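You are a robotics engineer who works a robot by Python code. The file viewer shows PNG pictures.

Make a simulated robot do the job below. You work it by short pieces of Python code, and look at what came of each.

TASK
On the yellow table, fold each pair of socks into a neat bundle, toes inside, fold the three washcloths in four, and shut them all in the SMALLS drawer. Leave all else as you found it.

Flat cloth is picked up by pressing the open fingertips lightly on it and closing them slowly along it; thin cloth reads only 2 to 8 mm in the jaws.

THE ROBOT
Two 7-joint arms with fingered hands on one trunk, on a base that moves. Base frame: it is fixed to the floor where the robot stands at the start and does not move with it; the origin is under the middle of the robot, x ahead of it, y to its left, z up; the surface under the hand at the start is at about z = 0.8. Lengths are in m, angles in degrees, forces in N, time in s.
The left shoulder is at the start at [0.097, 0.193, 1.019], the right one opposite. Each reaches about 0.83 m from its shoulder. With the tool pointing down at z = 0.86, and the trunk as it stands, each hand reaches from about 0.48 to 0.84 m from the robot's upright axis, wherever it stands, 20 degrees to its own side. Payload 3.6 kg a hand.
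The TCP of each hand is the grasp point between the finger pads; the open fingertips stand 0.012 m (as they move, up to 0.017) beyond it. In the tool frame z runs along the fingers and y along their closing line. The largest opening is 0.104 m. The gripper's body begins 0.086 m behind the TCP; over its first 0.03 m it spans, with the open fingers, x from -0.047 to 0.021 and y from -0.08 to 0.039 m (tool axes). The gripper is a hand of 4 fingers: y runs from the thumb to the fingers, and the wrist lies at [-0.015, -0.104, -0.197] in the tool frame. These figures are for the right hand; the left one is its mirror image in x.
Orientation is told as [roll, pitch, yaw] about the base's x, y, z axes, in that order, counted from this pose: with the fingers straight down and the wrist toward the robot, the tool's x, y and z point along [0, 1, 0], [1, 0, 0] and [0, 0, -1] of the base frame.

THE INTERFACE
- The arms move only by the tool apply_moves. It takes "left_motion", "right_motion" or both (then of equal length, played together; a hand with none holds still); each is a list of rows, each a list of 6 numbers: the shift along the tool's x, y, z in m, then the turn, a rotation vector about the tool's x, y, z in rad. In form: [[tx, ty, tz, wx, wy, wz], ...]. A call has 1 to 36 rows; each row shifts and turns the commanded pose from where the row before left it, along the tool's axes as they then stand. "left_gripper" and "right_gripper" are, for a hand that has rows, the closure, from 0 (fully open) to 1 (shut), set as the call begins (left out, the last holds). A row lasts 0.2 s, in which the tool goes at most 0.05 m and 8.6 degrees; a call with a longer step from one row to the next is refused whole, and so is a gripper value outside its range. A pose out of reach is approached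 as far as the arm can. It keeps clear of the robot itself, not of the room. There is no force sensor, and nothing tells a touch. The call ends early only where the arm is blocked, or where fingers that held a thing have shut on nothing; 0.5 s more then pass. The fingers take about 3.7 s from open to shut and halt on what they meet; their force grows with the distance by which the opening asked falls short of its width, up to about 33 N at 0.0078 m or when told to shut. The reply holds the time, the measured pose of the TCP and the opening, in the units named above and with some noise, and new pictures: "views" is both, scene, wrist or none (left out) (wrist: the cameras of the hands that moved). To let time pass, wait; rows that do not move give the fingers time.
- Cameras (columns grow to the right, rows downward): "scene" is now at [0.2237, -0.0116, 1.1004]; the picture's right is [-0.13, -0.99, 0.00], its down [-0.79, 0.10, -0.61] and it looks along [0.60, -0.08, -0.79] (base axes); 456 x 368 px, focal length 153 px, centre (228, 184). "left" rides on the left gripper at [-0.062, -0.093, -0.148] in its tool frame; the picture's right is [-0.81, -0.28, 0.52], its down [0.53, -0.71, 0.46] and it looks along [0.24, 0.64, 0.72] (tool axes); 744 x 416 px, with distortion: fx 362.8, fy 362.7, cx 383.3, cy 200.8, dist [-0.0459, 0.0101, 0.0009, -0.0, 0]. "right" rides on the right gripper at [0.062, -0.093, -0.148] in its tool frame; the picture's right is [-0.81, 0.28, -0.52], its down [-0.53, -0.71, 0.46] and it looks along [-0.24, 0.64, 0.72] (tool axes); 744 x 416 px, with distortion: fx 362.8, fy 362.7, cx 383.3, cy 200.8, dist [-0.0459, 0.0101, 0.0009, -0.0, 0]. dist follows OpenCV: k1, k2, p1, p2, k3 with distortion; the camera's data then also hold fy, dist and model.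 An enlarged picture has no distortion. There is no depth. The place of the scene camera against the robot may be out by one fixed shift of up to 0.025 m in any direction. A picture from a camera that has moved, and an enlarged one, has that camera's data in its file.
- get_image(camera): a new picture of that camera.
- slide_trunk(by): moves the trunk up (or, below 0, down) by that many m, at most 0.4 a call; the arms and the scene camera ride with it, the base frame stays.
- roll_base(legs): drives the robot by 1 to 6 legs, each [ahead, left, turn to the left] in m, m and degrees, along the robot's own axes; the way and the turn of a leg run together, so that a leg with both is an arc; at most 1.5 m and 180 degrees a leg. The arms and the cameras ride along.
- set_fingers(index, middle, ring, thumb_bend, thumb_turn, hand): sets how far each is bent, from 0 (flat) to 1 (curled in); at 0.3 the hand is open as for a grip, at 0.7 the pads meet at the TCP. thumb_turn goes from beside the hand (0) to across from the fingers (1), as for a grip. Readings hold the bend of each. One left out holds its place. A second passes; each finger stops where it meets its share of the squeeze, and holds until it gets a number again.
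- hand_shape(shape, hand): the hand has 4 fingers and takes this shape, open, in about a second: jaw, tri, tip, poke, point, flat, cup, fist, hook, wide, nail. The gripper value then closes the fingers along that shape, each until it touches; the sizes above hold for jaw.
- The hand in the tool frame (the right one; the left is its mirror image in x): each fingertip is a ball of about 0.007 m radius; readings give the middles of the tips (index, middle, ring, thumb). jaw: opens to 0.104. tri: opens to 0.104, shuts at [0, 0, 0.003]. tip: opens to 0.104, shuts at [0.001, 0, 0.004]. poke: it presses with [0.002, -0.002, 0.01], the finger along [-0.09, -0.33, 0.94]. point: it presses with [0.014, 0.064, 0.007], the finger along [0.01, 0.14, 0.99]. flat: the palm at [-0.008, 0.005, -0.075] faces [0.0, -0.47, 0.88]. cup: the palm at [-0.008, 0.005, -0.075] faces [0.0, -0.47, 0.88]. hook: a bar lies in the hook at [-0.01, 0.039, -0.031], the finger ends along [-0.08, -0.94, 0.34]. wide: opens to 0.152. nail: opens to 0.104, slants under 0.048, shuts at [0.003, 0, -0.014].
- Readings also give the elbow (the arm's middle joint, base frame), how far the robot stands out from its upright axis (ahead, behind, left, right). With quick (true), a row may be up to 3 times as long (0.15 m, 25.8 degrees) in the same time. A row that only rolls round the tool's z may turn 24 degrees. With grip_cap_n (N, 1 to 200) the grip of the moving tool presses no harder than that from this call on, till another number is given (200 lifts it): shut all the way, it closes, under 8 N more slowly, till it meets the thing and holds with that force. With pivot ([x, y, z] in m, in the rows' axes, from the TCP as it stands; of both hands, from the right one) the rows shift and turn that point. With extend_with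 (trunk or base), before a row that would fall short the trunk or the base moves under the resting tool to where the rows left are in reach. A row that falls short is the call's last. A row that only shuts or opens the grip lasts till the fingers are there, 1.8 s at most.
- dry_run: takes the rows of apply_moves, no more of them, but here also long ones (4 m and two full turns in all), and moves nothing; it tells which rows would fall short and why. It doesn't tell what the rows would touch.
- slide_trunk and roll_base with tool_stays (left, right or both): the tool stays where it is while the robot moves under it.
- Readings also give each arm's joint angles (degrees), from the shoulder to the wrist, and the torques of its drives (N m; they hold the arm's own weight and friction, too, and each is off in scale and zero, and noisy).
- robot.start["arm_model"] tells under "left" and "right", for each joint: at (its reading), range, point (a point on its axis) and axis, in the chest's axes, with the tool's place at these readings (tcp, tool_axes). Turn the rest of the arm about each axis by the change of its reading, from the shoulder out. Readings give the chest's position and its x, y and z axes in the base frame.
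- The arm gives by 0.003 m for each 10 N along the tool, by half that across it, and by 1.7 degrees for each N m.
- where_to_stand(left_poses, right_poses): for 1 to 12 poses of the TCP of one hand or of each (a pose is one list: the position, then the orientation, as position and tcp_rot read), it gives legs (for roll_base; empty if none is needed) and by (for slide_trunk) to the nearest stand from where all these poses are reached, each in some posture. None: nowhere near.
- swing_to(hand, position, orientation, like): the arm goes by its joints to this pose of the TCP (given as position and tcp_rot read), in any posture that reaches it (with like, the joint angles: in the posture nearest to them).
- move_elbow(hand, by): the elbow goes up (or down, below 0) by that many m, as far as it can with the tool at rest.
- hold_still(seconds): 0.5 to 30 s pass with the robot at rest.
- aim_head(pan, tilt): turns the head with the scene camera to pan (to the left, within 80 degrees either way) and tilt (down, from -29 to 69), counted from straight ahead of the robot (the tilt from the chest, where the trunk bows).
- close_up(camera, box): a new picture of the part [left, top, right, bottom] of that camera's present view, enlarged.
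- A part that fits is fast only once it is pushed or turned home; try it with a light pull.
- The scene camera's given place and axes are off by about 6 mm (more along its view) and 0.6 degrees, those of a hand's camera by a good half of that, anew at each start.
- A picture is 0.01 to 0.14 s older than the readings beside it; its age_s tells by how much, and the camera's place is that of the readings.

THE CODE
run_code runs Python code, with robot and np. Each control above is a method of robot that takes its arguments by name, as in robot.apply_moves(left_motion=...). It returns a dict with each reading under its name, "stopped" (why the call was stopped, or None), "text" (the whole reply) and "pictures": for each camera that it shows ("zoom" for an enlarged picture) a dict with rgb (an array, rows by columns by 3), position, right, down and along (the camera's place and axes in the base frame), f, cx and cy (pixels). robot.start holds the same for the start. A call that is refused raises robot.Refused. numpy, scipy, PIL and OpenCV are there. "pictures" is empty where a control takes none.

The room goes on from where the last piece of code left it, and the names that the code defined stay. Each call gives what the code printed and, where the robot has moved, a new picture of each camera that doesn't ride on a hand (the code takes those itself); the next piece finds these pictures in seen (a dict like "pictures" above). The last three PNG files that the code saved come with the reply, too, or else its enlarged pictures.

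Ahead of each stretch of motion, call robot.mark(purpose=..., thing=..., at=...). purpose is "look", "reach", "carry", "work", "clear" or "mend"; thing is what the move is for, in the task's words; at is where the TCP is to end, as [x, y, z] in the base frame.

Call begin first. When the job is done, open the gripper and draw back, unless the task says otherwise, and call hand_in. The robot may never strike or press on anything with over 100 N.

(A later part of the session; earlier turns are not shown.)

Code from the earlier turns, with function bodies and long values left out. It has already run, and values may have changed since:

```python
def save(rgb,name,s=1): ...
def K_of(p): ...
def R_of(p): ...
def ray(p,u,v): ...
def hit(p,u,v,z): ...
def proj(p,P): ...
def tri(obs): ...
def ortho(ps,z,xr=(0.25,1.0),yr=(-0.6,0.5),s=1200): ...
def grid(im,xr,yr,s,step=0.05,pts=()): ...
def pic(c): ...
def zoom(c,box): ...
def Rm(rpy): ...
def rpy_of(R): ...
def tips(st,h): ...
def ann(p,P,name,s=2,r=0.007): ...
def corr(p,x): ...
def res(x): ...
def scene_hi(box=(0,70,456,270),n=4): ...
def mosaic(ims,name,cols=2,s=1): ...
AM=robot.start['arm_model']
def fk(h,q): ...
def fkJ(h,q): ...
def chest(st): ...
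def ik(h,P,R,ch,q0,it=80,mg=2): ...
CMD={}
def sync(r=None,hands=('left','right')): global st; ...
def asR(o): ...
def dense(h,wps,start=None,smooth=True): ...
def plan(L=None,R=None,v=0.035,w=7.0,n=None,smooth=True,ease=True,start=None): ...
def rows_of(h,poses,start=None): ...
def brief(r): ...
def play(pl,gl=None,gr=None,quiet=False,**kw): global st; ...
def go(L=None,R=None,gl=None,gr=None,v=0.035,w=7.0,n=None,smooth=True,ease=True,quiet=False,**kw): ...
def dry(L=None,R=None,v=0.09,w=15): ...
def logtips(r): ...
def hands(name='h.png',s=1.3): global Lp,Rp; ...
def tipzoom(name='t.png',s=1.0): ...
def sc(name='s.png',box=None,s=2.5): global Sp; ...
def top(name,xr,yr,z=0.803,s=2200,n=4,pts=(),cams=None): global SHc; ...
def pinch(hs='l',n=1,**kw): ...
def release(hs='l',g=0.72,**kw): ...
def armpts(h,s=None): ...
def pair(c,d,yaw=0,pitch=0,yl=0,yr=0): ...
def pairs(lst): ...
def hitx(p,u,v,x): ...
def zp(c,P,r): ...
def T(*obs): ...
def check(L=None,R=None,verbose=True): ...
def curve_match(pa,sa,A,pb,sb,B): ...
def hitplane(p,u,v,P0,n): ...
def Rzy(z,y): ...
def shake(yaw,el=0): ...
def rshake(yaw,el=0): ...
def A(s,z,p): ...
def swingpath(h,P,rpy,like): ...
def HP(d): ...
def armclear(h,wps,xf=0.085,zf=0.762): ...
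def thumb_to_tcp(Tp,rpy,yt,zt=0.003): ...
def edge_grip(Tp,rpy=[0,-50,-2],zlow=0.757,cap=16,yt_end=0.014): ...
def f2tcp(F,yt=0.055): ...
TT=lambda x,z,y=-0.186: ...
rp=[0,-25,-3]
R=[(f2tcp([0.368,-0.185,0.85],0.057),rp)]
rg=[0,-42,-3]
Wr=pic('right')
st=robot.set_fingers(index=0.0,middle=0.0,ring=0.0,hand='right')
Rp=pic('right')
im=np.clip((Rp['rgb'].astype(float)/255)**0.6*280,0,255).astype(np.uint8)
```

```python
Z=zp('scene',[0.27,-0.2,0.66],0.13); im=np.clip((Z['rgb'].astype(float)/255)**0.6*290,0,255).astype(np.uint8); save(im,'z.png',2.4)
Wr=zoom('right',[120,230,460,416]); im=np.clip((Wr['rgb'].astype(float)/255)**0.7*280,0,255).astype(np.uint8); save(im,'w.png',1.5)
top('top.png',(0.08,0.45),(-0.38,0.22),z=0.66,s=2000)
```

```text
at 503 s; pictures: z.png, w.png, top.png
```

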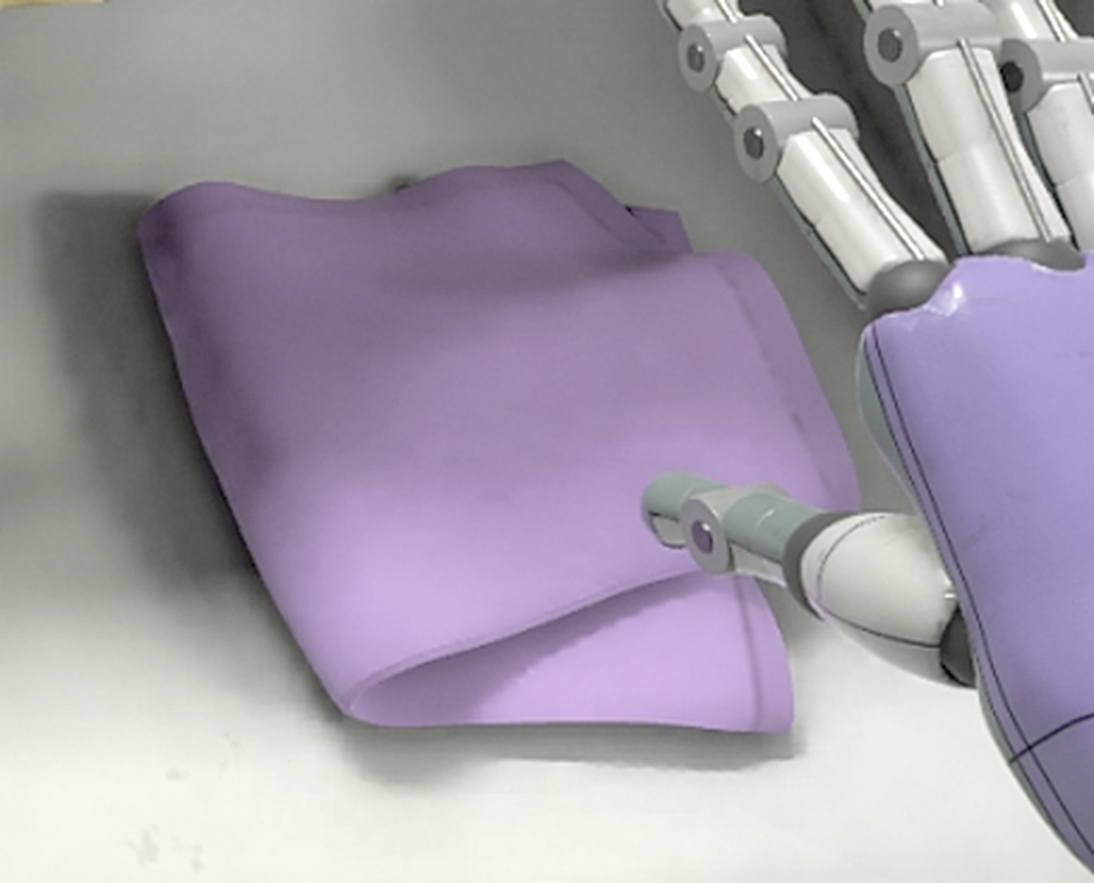

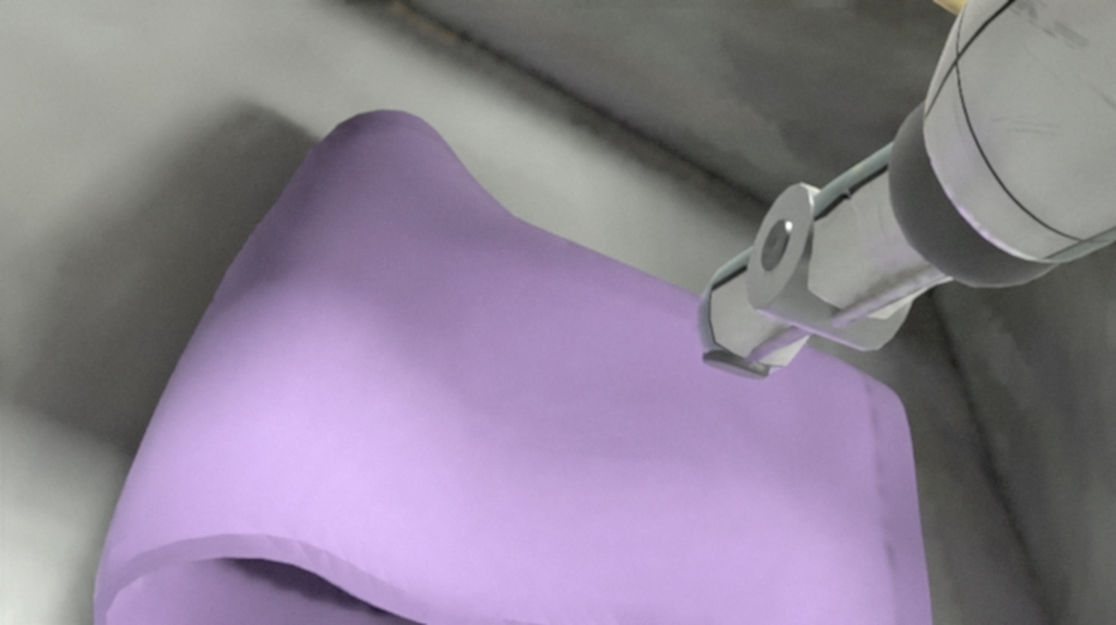

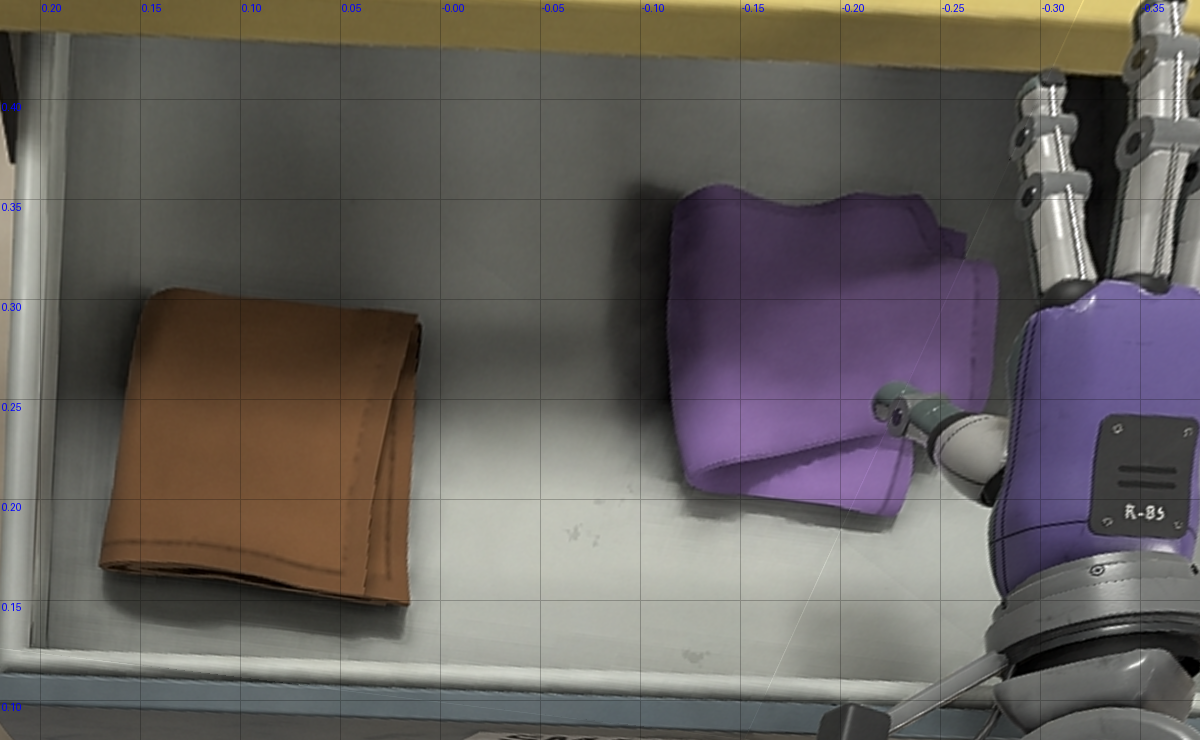

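```python
R=[([0.235,-0.19,0.785],[0,-28,-3]),([0.245,-0.215,0.755],[0,-5,-3])]
r=dry(R=R+[[0.24,-0.215,0.675]],v=0.03,w=6); check(R=R)
robot.mark(purpose='mend',thing='purple washcloth',at=[0.245,-0.215,0.755])
go(R=R,v=0.022,w=6,gr=0.5); print(st['right_elbow'])
Rp=pic('right'); im=np.clip((Rp['rgb'].astype(float)/255)**0.7*280,0,255).astype(np.uint8); save(im,'w.png',1.7)
Z0=Z; Z=zp('scene',[0.27,-0.2,0.66],0.13); im=np.clip((Z['rgb'].astype(float)/255)**0.6*290,0,255).astype(np.uint8); save(im,'z.png',2.4)
```

```text
9 rows: right hand would fall short: row 5, 6 (row 5: joint 5 at its end (1 is at the shoulder); short by 0.004 m and 2.0 degrees; another posture of the arm reaches the last pose; with extend_with the robot looks for a place from which the rows are in reach)
right fingertips at the last pose, as now bent (base frame): [[0.319, -0.209, 0.69], [0.343, -0.231, 0.702], [0.335, -0.253, 0.707], [0.208, -0.208, 0.664]]
right clear: wall 0.304 box 0.619 table 0.193 ikerr 0.0264 q [ 121   80 -145  111  162   30  -63] elbow [-0.05 -0.34  1.14]
t 504.6
  l p [0.46, 0.2401, 0.9102] rot [0.0, -5.1, -7.8] w 0.0428 err [0.  0.1 0.2] q [115  31 -96  86  51 -56  61]
  r p [0.2376, -0.2016, 0.7756] rot [0.1, -14.4, -3.1] w 0.0506 err [-7.4 13.4 20.6] q [  98   86 -117  120  165   37  -74]
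[-0.083, -0.342, 1.133]
at 505 s; pictures: scene, w.png, z.png
```

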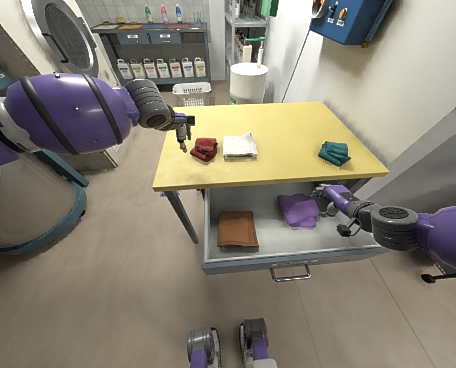

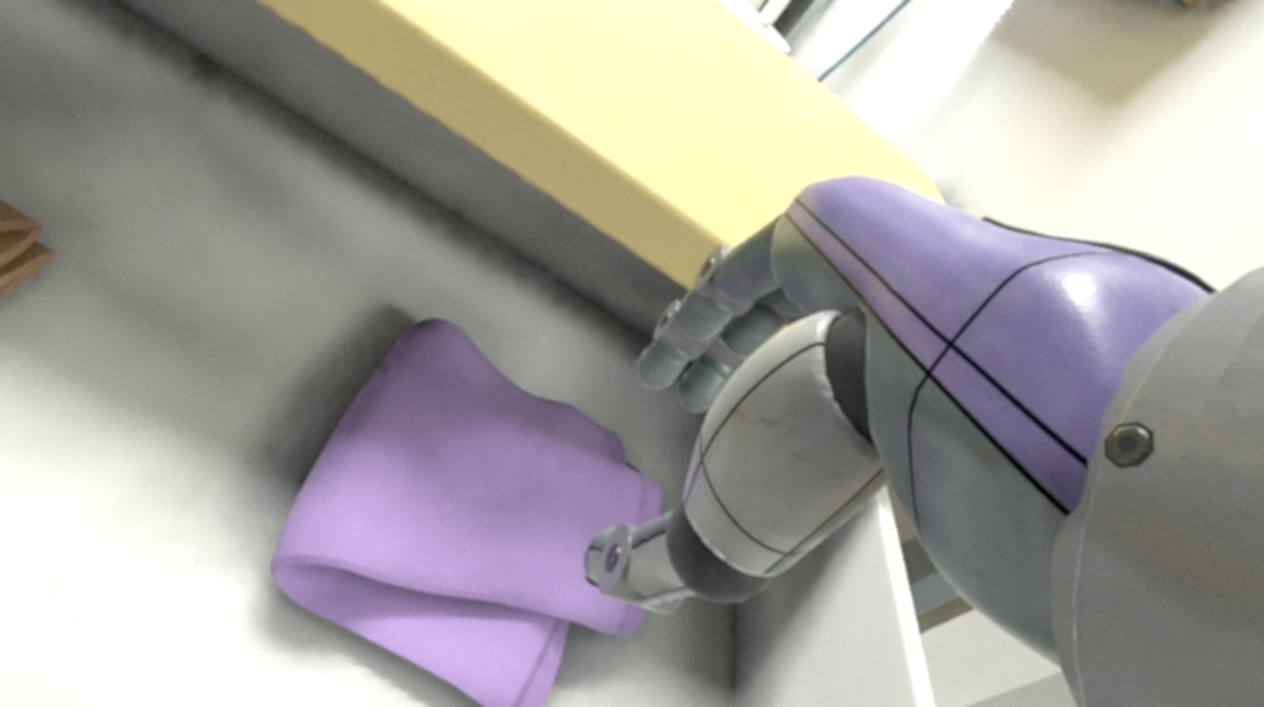

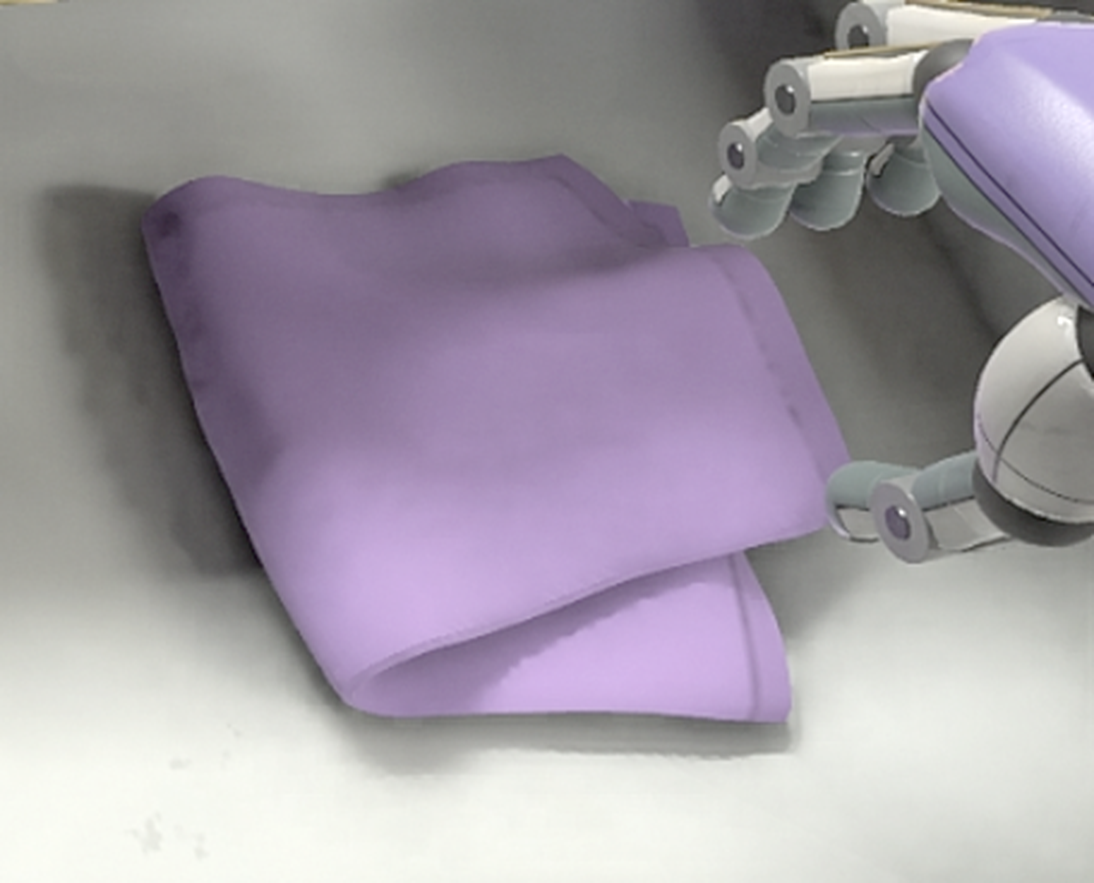

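```python
sync(st)
print(CMD)
print(brief(st) if callable(brief) else '')
import inspect
```

```text
{'left': (array([0.46  , 0.2401, 0.9102]), array([[ 1.35715572e-01,  9.86825535e-01,  8.80718327e-02],
       [ 9.90747840e-01, -1.35178283e-01, -1.20643404e-02],
       [-8.67361738e-19,  8.88942969e-02, -9.96041065e-01]])), 'right': (array([ 0.2376, -0.2016,  0.7756]), array([[ 0.05364532,  0.9671658 ,  0.24841998],
       [ 0.99855862, -0.05237983, -0.01170606],
       [ 0.0016905 ,  0.24868989, -0.96858169]]))}
t 504.6
  l p [0.46, 0.2401, 0.9102] rot [0.0, -5.1, -7.8] w 0.0428 err [0. 0. 0.] q [115  31 -96  86  51 -56  61]
  r p [0.2376, -0.2016, 0.7756] rot [0.1, -14.4, -3.1] w 0.0506 err [0. 0. 0.] q [  98   86 -117  120  165   37  -74]
None
at 505 s; pictures: none, as the robot has not moved
```

```python
sc('s.png'); hands(); top('t.png',(0.05,0.65),(-0.48,0.3),z=0.66,s=1400)
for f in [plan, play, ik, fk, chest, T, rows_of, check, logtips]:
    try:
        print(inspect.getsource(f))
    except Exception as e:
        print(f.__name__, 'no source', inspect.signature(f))
print(st['text'])
```

```text
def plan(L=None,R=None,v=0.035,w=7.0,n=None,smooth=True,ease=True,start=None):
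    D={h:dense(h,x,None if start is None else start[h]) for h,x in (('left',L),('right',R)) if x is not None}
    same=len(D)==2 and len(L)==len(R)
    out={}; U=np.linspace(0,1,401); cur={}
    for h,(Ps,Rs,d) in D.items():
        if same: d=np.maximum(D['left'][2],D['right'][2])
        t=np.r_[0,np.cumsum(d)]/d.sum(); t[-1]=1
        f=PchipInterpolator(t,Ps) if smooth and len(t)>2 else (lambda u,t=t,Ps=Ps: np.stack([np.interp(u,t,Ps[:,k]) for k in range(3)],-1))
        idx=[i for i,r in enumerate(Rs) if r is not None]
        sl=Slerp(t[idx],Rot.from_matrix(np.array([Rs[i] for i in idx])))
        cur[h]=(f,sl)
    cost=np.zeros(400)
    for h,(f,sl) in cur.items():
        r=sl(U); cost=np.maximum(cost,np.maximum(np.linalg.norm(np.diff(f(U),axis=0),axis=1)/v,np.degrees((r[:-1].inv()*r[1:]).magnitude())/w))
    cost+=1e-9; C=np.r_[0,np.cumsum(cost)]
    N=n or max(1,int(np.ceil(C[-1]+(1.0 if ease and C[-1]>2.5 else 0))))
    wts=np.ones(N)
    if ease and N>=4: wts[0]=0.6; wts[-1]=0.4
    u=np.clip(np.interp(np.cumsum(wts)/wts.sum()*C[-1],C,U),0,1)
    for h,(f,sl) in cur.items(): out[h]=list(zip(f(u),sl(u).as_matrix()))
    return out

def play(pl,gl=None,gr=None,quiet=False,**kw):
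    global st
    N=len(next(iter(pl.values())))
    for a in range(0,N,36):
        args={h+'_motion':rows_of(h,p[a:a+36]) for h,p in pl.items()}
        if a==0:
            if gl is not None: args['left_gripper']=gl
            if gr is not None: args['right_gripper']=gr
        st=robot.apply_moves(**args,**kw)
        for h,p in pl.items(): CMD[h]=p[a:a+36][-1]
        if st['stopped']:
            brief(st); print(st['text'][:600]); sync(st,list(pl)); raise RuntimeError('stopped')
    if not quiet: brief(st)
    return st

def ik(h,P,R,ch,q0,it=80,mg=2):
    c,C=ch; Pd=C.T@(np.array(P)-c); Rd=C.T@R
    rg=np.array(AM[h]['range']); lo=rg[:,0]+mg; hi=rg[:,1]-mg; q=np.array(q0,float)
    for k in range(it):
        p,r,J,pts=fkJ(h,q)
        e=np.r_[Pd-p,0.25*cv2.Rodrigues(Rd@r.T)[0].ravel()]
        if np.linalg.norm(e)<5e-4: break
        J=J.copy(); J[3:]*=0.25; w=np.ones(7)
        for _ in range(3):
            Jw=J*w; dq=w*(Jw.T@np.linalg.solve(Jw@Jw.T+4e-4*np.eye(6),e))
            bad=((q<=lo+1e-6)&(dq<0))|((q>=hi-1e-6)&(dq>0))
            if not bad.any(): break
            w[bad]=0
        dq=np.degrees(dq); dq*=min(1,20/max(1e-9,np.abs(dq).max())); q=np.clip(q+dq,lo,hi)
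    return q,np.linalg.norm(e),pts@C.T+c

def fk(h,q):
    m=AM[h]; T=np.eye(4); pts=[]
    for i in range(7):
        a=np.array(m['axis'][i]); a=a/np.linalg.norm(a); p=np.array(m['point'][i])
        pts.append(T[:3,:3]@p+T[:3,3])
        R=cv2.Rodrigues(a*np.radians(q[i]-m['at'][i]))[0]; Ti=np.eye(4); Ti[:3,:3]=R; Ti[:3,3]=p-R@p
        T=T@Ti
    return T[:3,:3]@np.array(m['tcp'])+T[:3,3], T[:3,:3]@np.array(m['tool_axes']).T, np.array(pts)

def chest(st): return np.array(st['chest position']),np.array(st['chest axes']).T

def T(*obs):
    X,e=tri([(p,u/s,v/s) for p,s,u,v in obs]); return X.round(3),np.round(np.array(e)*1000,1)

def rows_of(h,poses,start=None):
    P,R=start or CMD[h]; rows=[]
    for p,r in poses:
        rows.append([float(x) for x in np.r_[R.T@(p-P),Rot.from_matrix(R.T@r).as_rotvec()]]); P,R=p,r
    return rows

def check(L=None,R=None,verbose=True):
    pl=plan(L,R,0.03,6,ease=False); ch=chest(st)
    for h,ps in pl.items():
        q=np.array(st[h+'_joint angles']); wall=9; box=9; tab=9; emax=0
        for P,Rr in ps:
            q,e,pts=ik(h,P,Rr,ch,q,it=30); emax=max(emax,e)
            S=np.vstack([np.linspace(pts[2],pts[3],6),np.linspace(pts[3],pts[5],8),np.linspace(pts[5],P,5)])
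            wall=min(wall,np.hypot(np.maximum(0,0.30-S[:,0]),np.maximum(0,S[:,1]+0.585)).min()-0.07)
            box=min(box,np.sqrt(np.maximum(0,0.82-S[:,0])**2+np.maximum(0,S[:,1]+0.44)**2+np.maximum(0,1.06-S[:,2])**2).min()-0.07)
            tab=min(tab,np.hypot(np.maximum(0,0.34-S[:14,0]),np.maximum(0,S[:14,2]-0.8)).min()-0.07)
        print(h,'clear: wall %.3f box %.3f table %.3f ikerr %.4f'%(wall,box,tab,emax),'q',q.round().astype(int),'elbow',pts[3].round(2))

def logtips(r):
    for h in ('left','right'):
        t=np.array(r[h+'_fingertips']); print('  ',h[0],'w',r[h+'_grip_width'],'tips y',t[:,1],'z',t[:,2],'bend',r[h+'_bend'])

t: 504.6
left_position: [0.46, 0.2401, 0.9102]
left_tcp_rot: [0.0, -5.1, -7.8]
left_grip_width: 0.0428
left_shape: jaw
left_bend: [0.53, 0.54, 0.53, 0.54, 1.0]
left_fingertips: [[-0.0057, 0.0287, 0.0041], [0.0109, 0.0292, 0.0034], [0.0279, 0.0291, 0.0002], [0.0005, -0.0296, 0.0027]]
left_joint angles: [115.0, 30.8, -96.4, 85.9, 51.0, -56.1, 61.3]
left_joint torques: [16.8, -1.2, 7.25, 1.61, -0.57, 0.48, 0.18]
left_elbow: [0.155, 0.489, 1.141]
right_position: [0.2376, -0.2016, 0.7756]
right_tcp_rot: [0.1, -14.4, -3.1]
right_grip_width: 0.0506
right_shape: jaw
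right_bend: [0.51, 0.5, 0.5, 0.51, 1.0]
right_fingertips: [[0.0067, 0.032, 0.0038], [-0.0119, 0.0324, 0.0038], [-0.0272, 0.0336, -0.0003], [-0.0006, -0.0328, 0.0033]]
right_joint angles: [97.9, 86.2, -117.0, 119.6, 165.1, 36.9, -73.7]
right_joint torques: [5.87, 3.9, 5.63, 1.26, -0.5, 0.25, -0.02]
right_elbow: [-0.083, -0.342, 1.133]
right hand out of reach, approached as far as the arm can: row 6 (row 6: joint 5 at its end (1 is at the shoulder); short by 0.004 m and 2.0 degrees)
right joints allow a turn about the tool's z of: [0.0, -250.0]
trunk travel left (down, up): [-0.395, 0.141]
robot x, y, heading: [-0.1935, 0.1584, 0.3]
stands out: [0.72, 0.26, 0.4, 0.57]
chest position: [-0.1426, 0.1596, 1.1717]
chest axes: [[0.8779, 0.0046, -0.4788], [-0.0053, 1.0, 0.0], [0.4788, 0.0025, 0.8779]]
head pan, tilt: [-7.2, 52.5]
at 505 s; pictures: s.png, h.png, t.png
```

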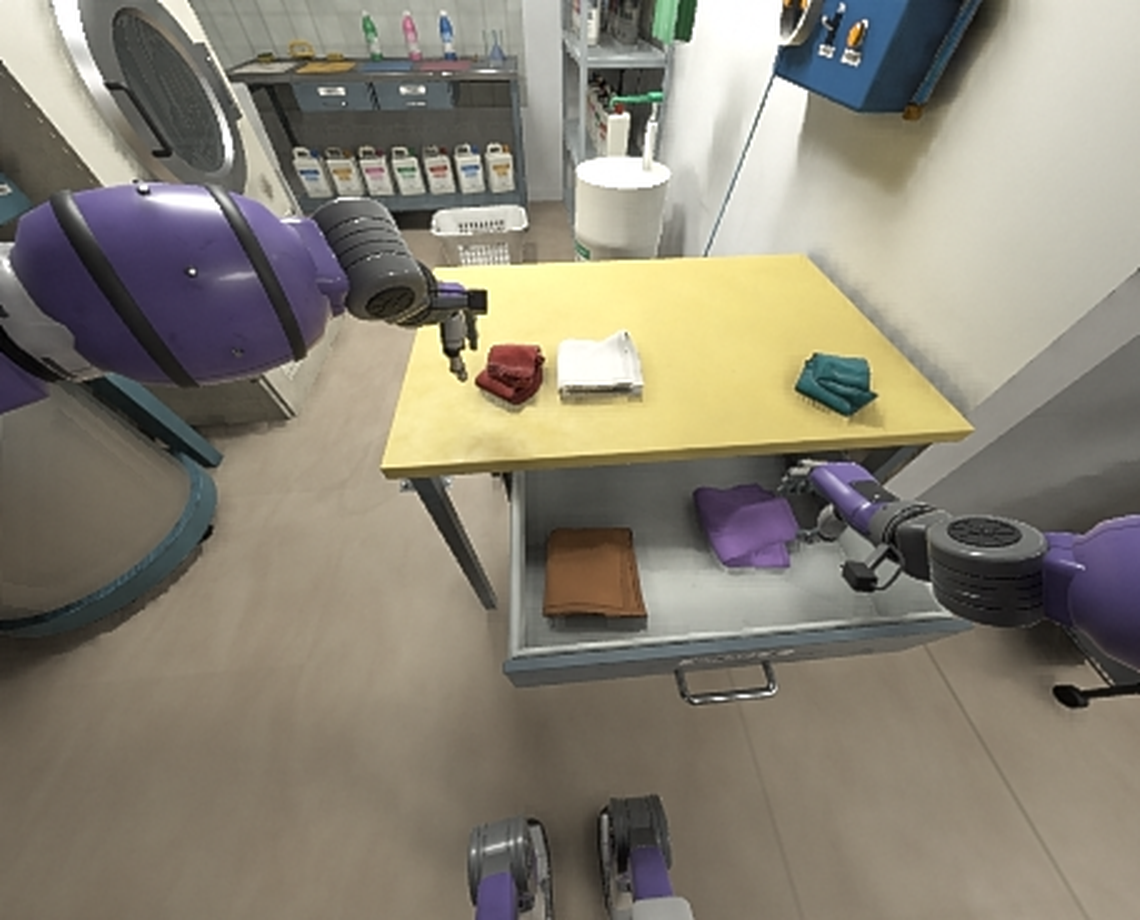

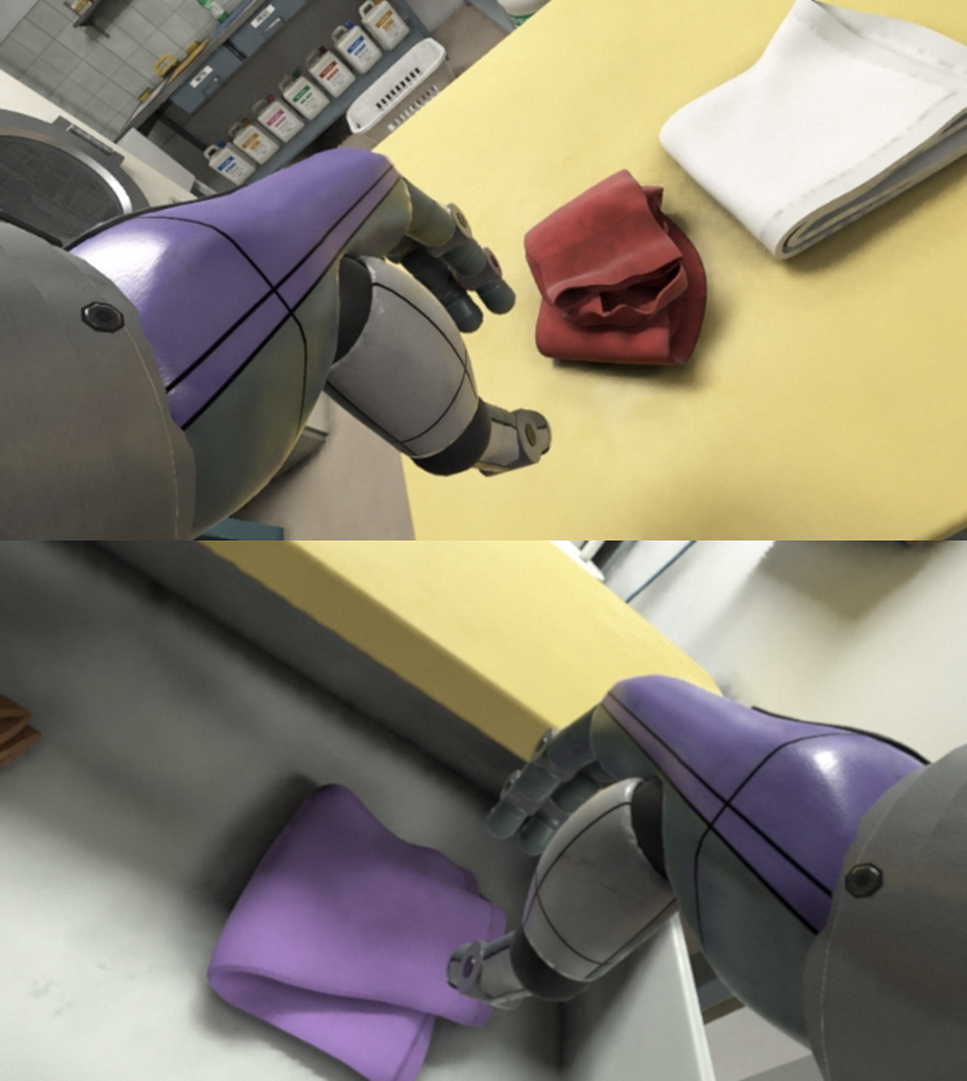

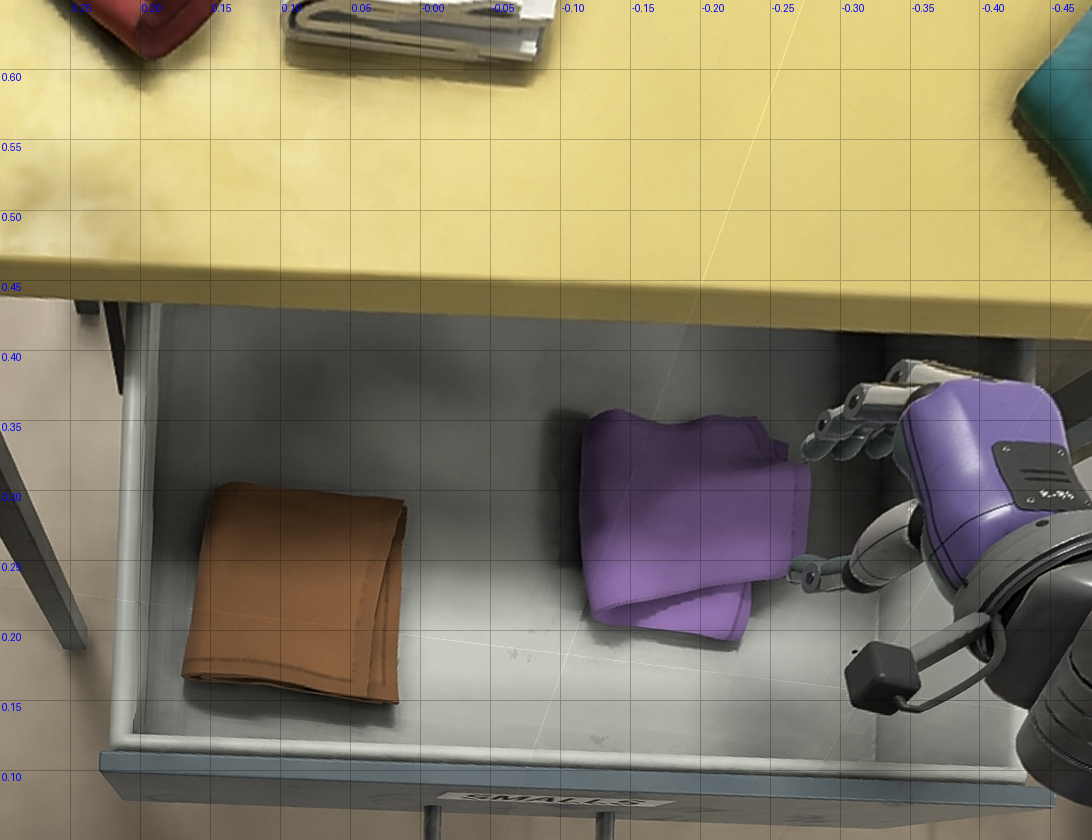

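```python
a=zp('right',[0.27,-0.19,0.665],0.16); save(a['rgb'],'a.png',1.5)
top('t.png',(0.15,0.40),(-0.33,-0.07),z=0.665,s=3600)
b=zp('scene',[0.27,-0.19,0.665],0.16); save(b['rgb'],'b.png',2.5)
print(a['rgb'].shape,b['rgb'].shape)
```

```text
(417, 744, 3) (368, 456, 3)
at 505 s; pictures: a.png, t.png, b.png
```

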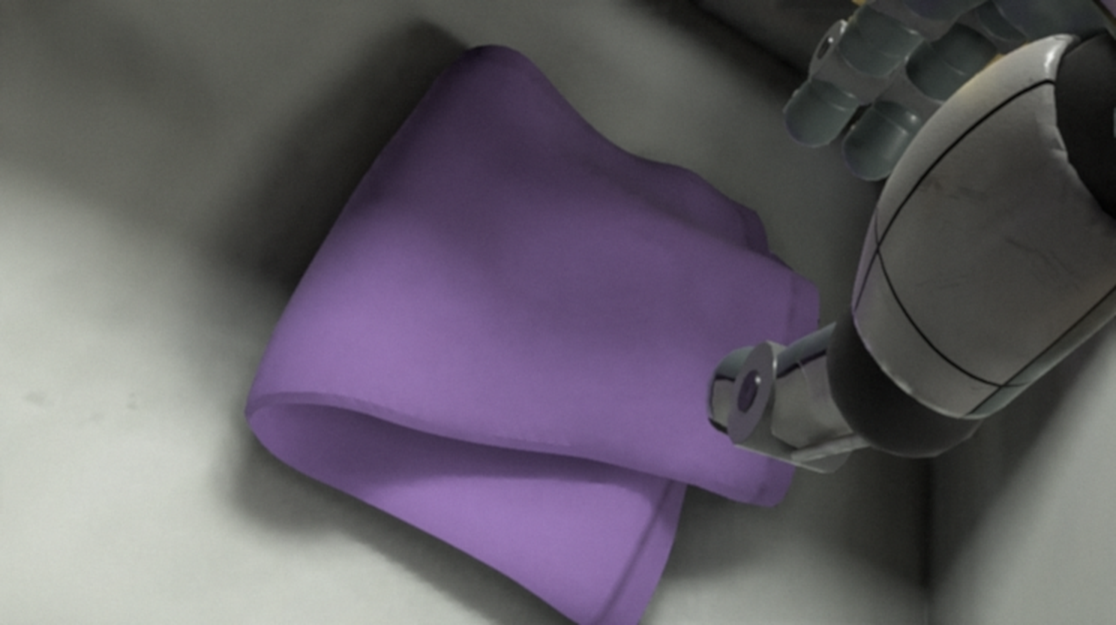

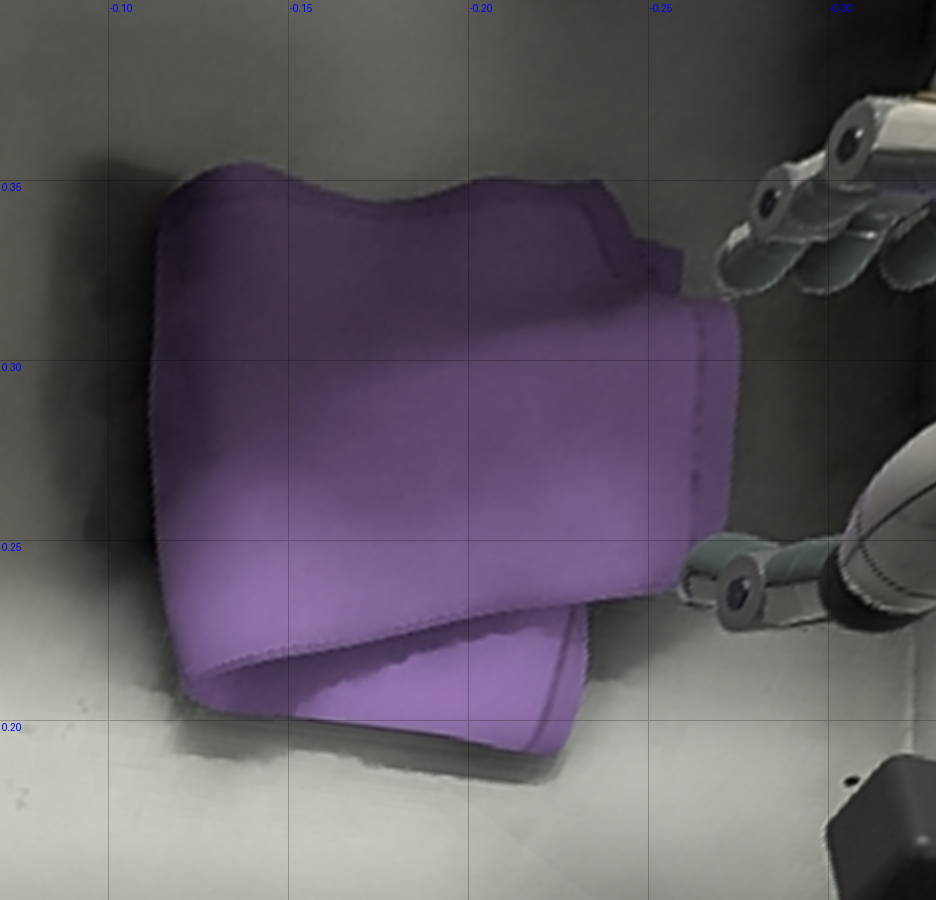

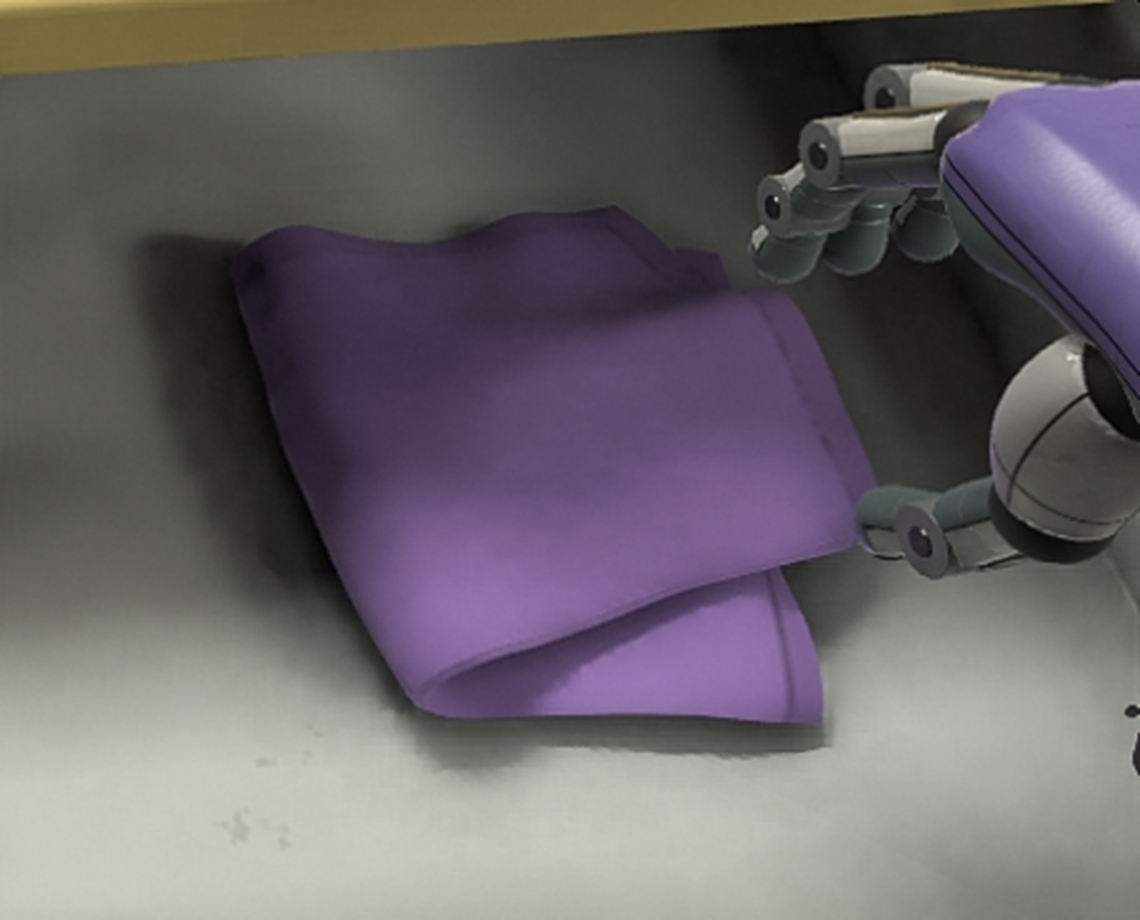

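```python
for nm,pa,pb in [('spine near',(250,410),(420,700)),('up near-right',(775,503),(860,543)),('hump right',(812,285),(785,295)),('far corner',(757,212),(615,207)),('spine far',(490,47),(295,228)),('spine near top',(320,393),(470,662))]:
    print(nm,T((a,1.5,*pa),(b,2.5,*pb)))
print(hit(b,820/2.5,720/2.5,0.655), hit(b,722/2.5,252/2.5,0.655))
print(np.array(AM['right']['range']))
ch=chest(st)
for P,r in [([0.25,-0.245,0.68],[0,-10,0]),([0.21,-0.23,0.68],[0,-10,0]),([0.25,-0.245,0.68],[0,-10,30]),([0.25,-0.245,0.68],[0,-10,-30]),([0.25,-0.245,0.68],[0,-10,60]),([0.25,-0.245,0.68],[0,-10,90])]:
    for q0 in (st['right_joint angles'],[10,12,-6,84,25,32,-13]):
        q,e,pts=ik('right',P,Rm(r),ch,q0,it=200); print(P,r,q.round(),round(e,4),pts[3].round(2))
```

```text
spine near (array([ 0.212, -0.124,  0.669]), array([5.2, 5.2]))
up near-right (array([ 0.227, -0.242,  0.698]), array([5.5, 5.5]))
hump right (array([ 0.289, -0.241,  0.714]), array([1.4, 1.4]))
far corner (array([ 0.347, -0.236,  0.672]), array([3.3, 3.3]))
spine far (array([ 0.338, -0.126,  0.69 ]), array([0.2, 0.2]))
spine near top (array([ 0.216, -0.135,  0.682]), array([4.9, 4.9]))
[ 0.19312985 -0.23119462  0.655     ] [ 0.33506532 -0.26871698  0.655     ]
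[[ -66.  170.]
 [ -23.  147.]
 [-147.  147.]
 [   2.  144.]
 [-164.  164.]
 [-115.  115.]
 [-172.  172.]]
[0.25, -0.245, 0.68] [0, -10, 0] [  88.   74. -117.   95.  146.   25.  -51.] 0.0003 [-0.04 -0.33  1.1 ]
[0.25, -0.245, 0.68] [0, -10, 0] [ 12.  36.   9.  95.  43. -36.  -7.] 0.0004 [-0.17 -0.22  0.92]
[0.21, -0.23, 0.68] [0, -10, 0] [  88.   78. -121.  103.  143.   31.  -50.] 0.0001 [-0.05 -0.33  1.1 ]
[0.21, -0.23, 0.68] [0, -10, 0] [  3.  33.  14. 103.  41. -36.  -7.] 0.0002 [-0.21 -0.21  0.92]
[0.25, -0.245, 0.68] [0, -10, 30] [ 38.  70. -47.  79. 142. -19. -84.] 0.0001 [-0.08 -0.32  1.04]
[0.25, -0.245, 0.68] [0, -10, 30] [ 76.  74. -99.  79.  17.  17.  53.] 0.0001 [-0.04 -0.32  1.08]
[0.25, -0.245, 0.68] [0, -10, -30] [ 42.  68. -64. 101. 162.  52. -64.] 0.0286 [-0.08 -0.31  1.03]
[0.25, -0.245, 0.68] [0, -10, -30] [ 30. -10.  41. 102.   3. -51. -16.] 0.0001 [-0.09  0.    0.85]
[0.25, -0.245, 0.68] [0, -10, 60] [  70.   65.  -82.   57.  157.  -51. -114.] 0.0002 [-0.01 -0.3   1.05]
[0.25, -0.245, 0.68] [0, -10, 60] [ 69.  65. -80.  57. -24.  51.  67.] 0.0004 [-0.02 -0.3   1.04]
[0.25, -0.245, 0.68] [0, -10, 90] [  81.   41.  -93.   11.  150.  -89. -137.] 0.0022 [ 0.08 -0.21  1.  ]
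[0.25, -0.245, 0.68] [0, -10, 90] [ 79.  41. -76.  11. -45.  90.  44.] 0.0022 [ 0.08 -0.21  1.  ]
at 505 s; pictures: none, as the robot has not moved
```

```python
def gam(p,name,s=1.5,g=0.55):
    x=(255*(p['rgb']/255.)**g).astype(np.uint8); save(x,name,s)
a2=zp('right',[0.29,-0.24,0.69],0.07); gam(a2,'a.png',1.5,0.6)
b2=zp('scene',[0.29,-0.24,0.69],0.09); gam(b2,'b.png',2.5,0.6)
a3=zp('right',[0.22,-0.19,0.67],0.08); gam(a3,'c.png',1.5,0.8)
```

```text
at 505 s; pictures: a.png, b.png, c.png
```

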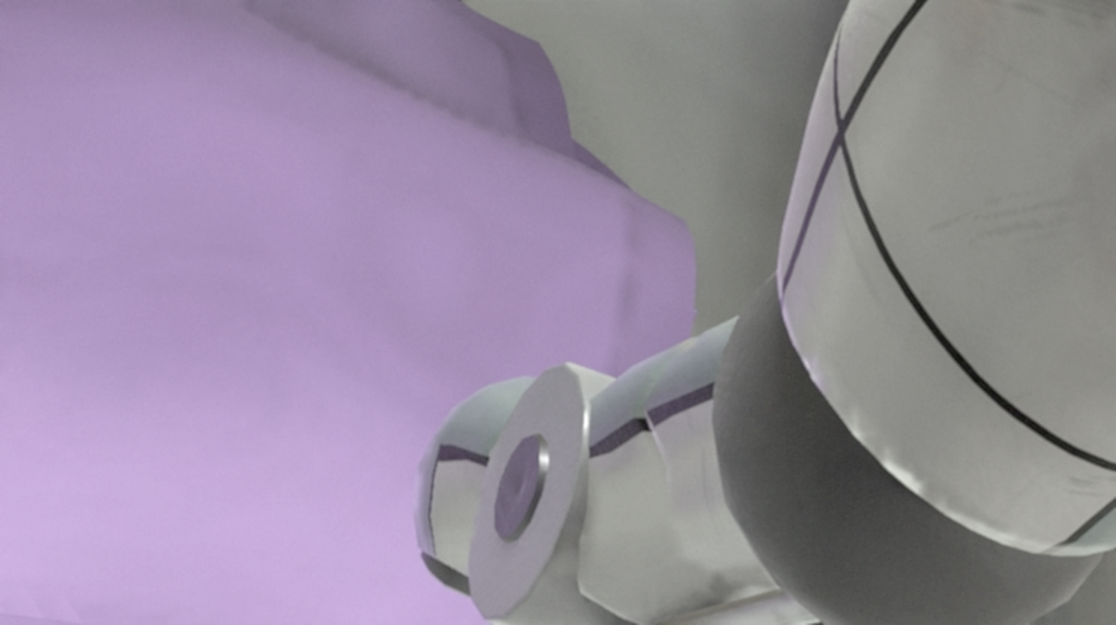

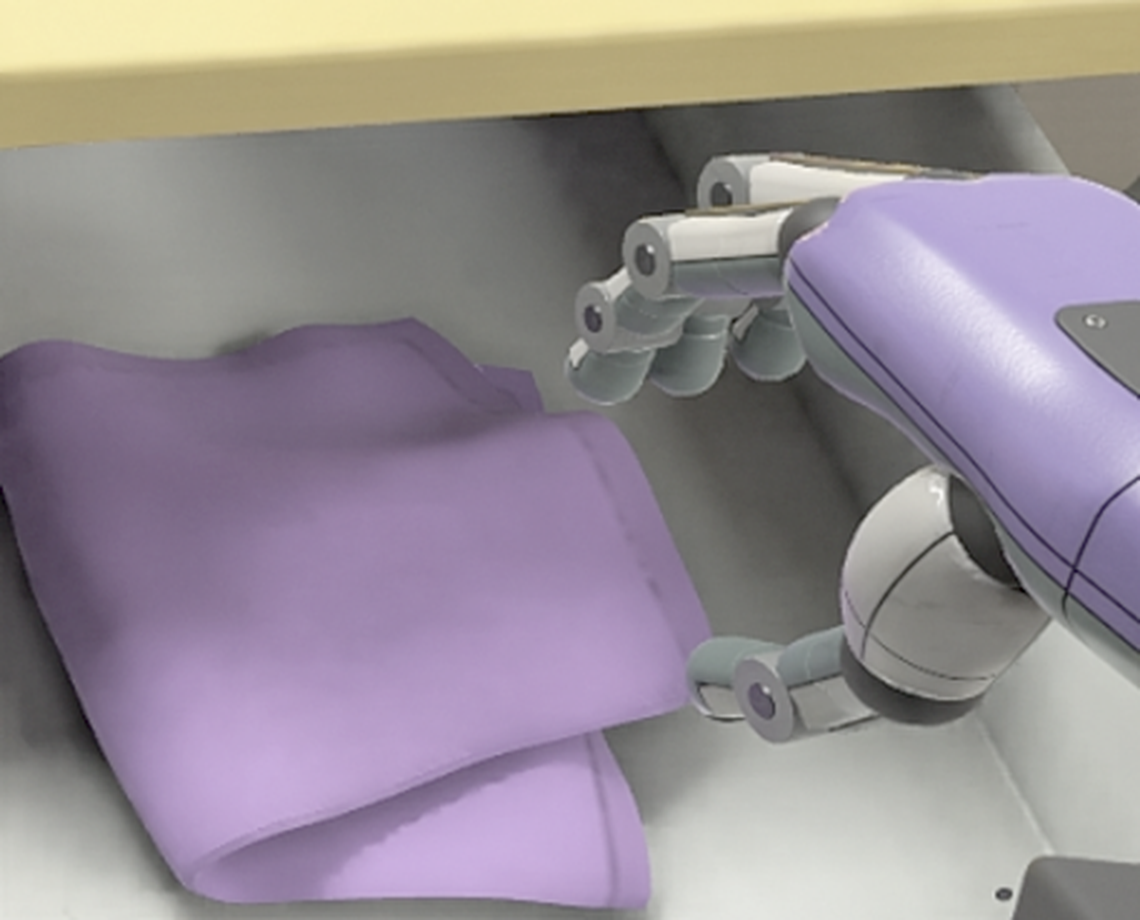

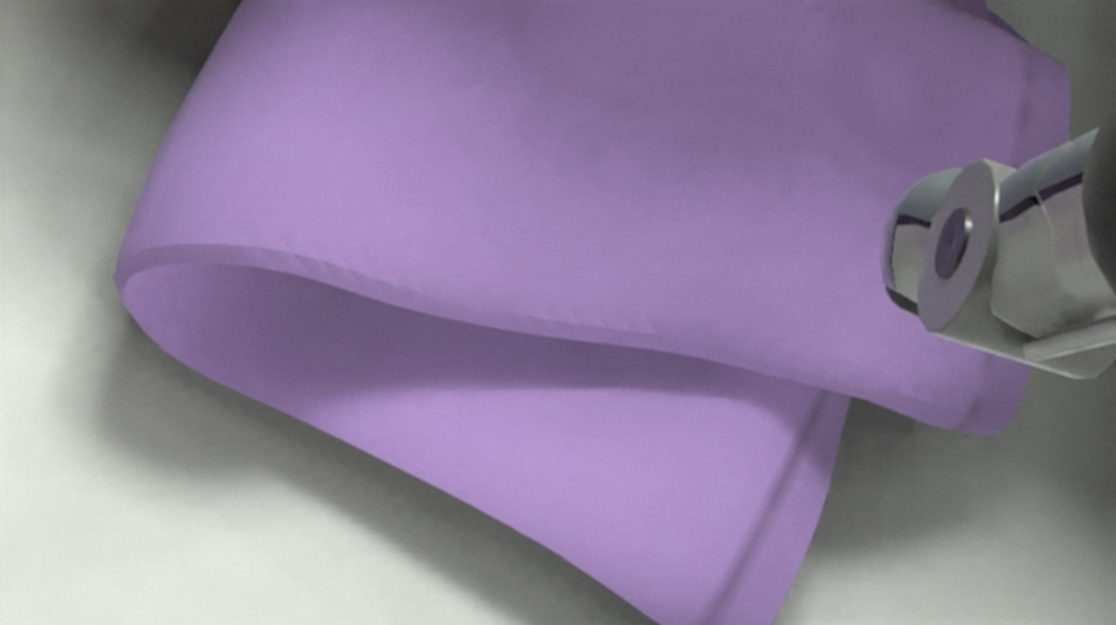

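```python
print('upper right hem line')
curve_match(a2,1.5,[(632,195),(630,250),(626,310),(618,365)],b2,2.5,[(570,415),(595,455),(625,520),(652,590),(685,660),(700,700)])
print('upper right edge')
curve_match(a2,1.5,[(688,222),(694,270),(692,325)],b2,2.5,[(590,412),(622,428),(650,490),(680,560),(710,635),(735,695)])
print('lower right hem')
curve_match(a3,1.5,[(822,395),(790,460),(750,545),(708,618)],b2,2.5,[(575,700),(590,738),(608,800),(615,860),(615,905)])
print('far hem')
curve_match(a2,1.5,[(542,42),(562,90),(570,135)],b2,2.5,[(400,305),(415,318),(450,345),(478,370),(520,410)])
print(Rp['position'],b2['position'])
```

```text
upper right hem line
   (array([ 0.294, -0.236,  0.709]), array([1.7, 1.7]))
   (array([ 0.303, -0.247,  0.691]), array([1., 1.]))
   (array([ 0.312, -0.261,  0.671]), array([0., 0.]))
   (array([ 0.295, -0.256,  0.679]), array([0., 0.]))
upper right edge
   (array([ 0.282, -0.237,  0.722]), array([1.4, 1.4]))
   (array([ 0.29 , -0.248,  0.707]), array([1.4, 1.4]))
   (array([ 0.299, -0.26 ,  0.688]), array([0.7, 0.7]))
lower right hem
   (array([ 0.239, -0.228,  0.67 ]), array([1.1, 1.1]))
   (array([ 0.227, -0.226,  0.672]), array([0.1, 0.1]))
   (array([ 0.212, -0.221,  0.675]), array([0.1, 0.1]))
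   (array([ 0.201, -0.218,  0.674]), array([0., 0.]))
far hem
   (array([ 0.286, -0.209,  0.732]), array([1.8, 1.8]))
   (array([ 0.295, -0.219,  0.718]), array([2.4, 2.4]))
   (array([ 0.297, -0.225,  0.71 ]), array([2.3, 2.3]))
[ 0.1155 -0.1329  0.8963] [0.01120333 0.1466803  1.25374962]
at 505 s; pictures: none, as the robot has not moved
```

```python
def nullpath(h,P,r,q0,N=60,step=3,sgn=-1):
    ch=chest(st); q,e,pts=ik(h,P,Rm(r),ch,q0,it=200); out=[(q.copy(),pts[3])]; prev=None
    for k in range(N):
        p,rr,J,_=fkJ(h,q); n=np.linalg.svd(J)[2][-1]
        if prev is None:
            z1=fk(h,q+n)[2][3]@ch[1].T; z0=fk(h,q)[2][3]@ch[1].T
            if (z1[2]-z0[2])*sgn<0: n=-n
        elif n@prev<0: n=-n
        prev=n; q,e,pts=ik(h,P,Rm(r),ch,q+n*step*2,it=30); out.append((q.copy(),pts[3]))
    return out
for P,r in [([0.24,-0.225,0.73],[0,-8,5]),([0.24,-0.225,0.73],[0,-8,20]),([0.24,-0.225,0.73],[0,0,5])]:
    print(P,r)
    for q,e in nullpath('right',P,r,st['right_joint angles'])[::6]: print('   ',q.round(),e.round(2))
```

```text
[0.24, -0.225, 0.73] [0, -8, 5]
    [ 110.   81. -132.  106.  162.   21.  -71.] [-0.06 -0.34  1.13]
    [ 109.   81. -132.  106.  162.   21.  -71.] [-0.06 -0.34  1.13]
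    [ 109.   81. -132.  106.  162.   21.  -71.] [-0.06 -0.34  1.13]
    [ 109.   81. -132.  106.  162.   21.  -71.] [-0.06 -0.34  1.13]
    [ 109.   81. -132.  106.  162.   21.  -71.] [-0.06 -0.34  1.13]
    [ 109.   81. -132.  106.  162.   21.  -71.] [-0.06 -0.34  1.13]
    [ 109.   81. -132.  106.  162.   21.  -71.] [-0.06 -0.34  1.13]
    [ 109.   81. -132.  106.  162.   21.  -71.] [-0.06 -0.34  1.13]
    [ 109.   81. -132.  106.  162.   21.  -71.] [-0.06 -0.34  1.13]
    [ 109.   81. -132.  106.  162.   21.  -71.] [-0.06 -0.34  1.13]
    [ 109.   81. -132.  106.  162.   21.  -71.] [-0.06 -0.34  1.13]
[0.24, -0.225, 0.73] [0, -8, 20]
    [  92.   83. -111.  100.  155.    3.  -77.] [-0.07 -0.34  1.12]
    [  83.   83. -101.  100.  178.    3. -101.] [-0.07 -0.34  1.12]
    [  73.   83.  -91.  100.  201.    3. -125.] [-0.08 -0.34  1.11]
    [  79.   83.  -96.  100.  181.    3. -105.] [-0.07 -0.34  1.12]
    [  84.   83. -103.  100.  166.    3.  -89.] [-0.07 -0.34  1.12]
    [  79.   83.  -96.  100.  181.    3. -105.] [-0.07 -0.34  1.12]
    [  84.   83. -103.  100.  166.    3.  -89.] [-0.07 -0.34  1.12]
    [  79.   83.  -96.  100.  181.    3. -105.] [-0.07 -0.34  1.12]
    [  84.   83. -103.  100.  166.    3.  -89.] [-0.07 -0.34  1.12]
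    [  79.   83.  -96.  100.  181.    3. -105.] [-0.07 -0.34  1.12]
    [  84.   83. -103.  100.  166.    3.  -89.] [-0.07 -0.34  1.12]
[0.24, -0.225, 0.73] [0, 0, 5]
    [ 120.   76. -145.  102.  162.   17.  -65.] [-0.03 -0.33  1.14]
    [ 120.   76. -145.  102.  162.   17.  -65.] [-0.03 -0.33  1.14]
    [ 120.   76. -145.  102.  162.   17.  -65.] [-0.03 -0.33  1.14]
    [ 120.   76. -145.  102.  162.   17.  -65.] [-0.03 -0.33  1.14]
    [ 120.   76. -145.  102.  162.   17.  -65.] [-0.03 -0.33  1.14]
    [ 120.   76. -145.  102.  162.   17.  -65.] [-0.03 -0.33  1.14]
    [ 120.   76. -145.  102.  162.   17.  -65.] [-0.03 -0.33  1.14]
    [ 120.   76. -145.  102.  162.   17.  -65.] [-0.03 -0.33  1.14]
    [ 120.   76. -145.  102.  162.   17.  -65.] [-0.03 -0.33  1.14]
    [ 120.   76. -145.  102.  162.   17.  -65.] [-0.03 -0.33  1.14]
    [ 120.   76. -145.  102.  162.   17.  -65.] [-0.03 -0.33  1.14]
at 505 s; pictures: none, as the robot has not moved
```

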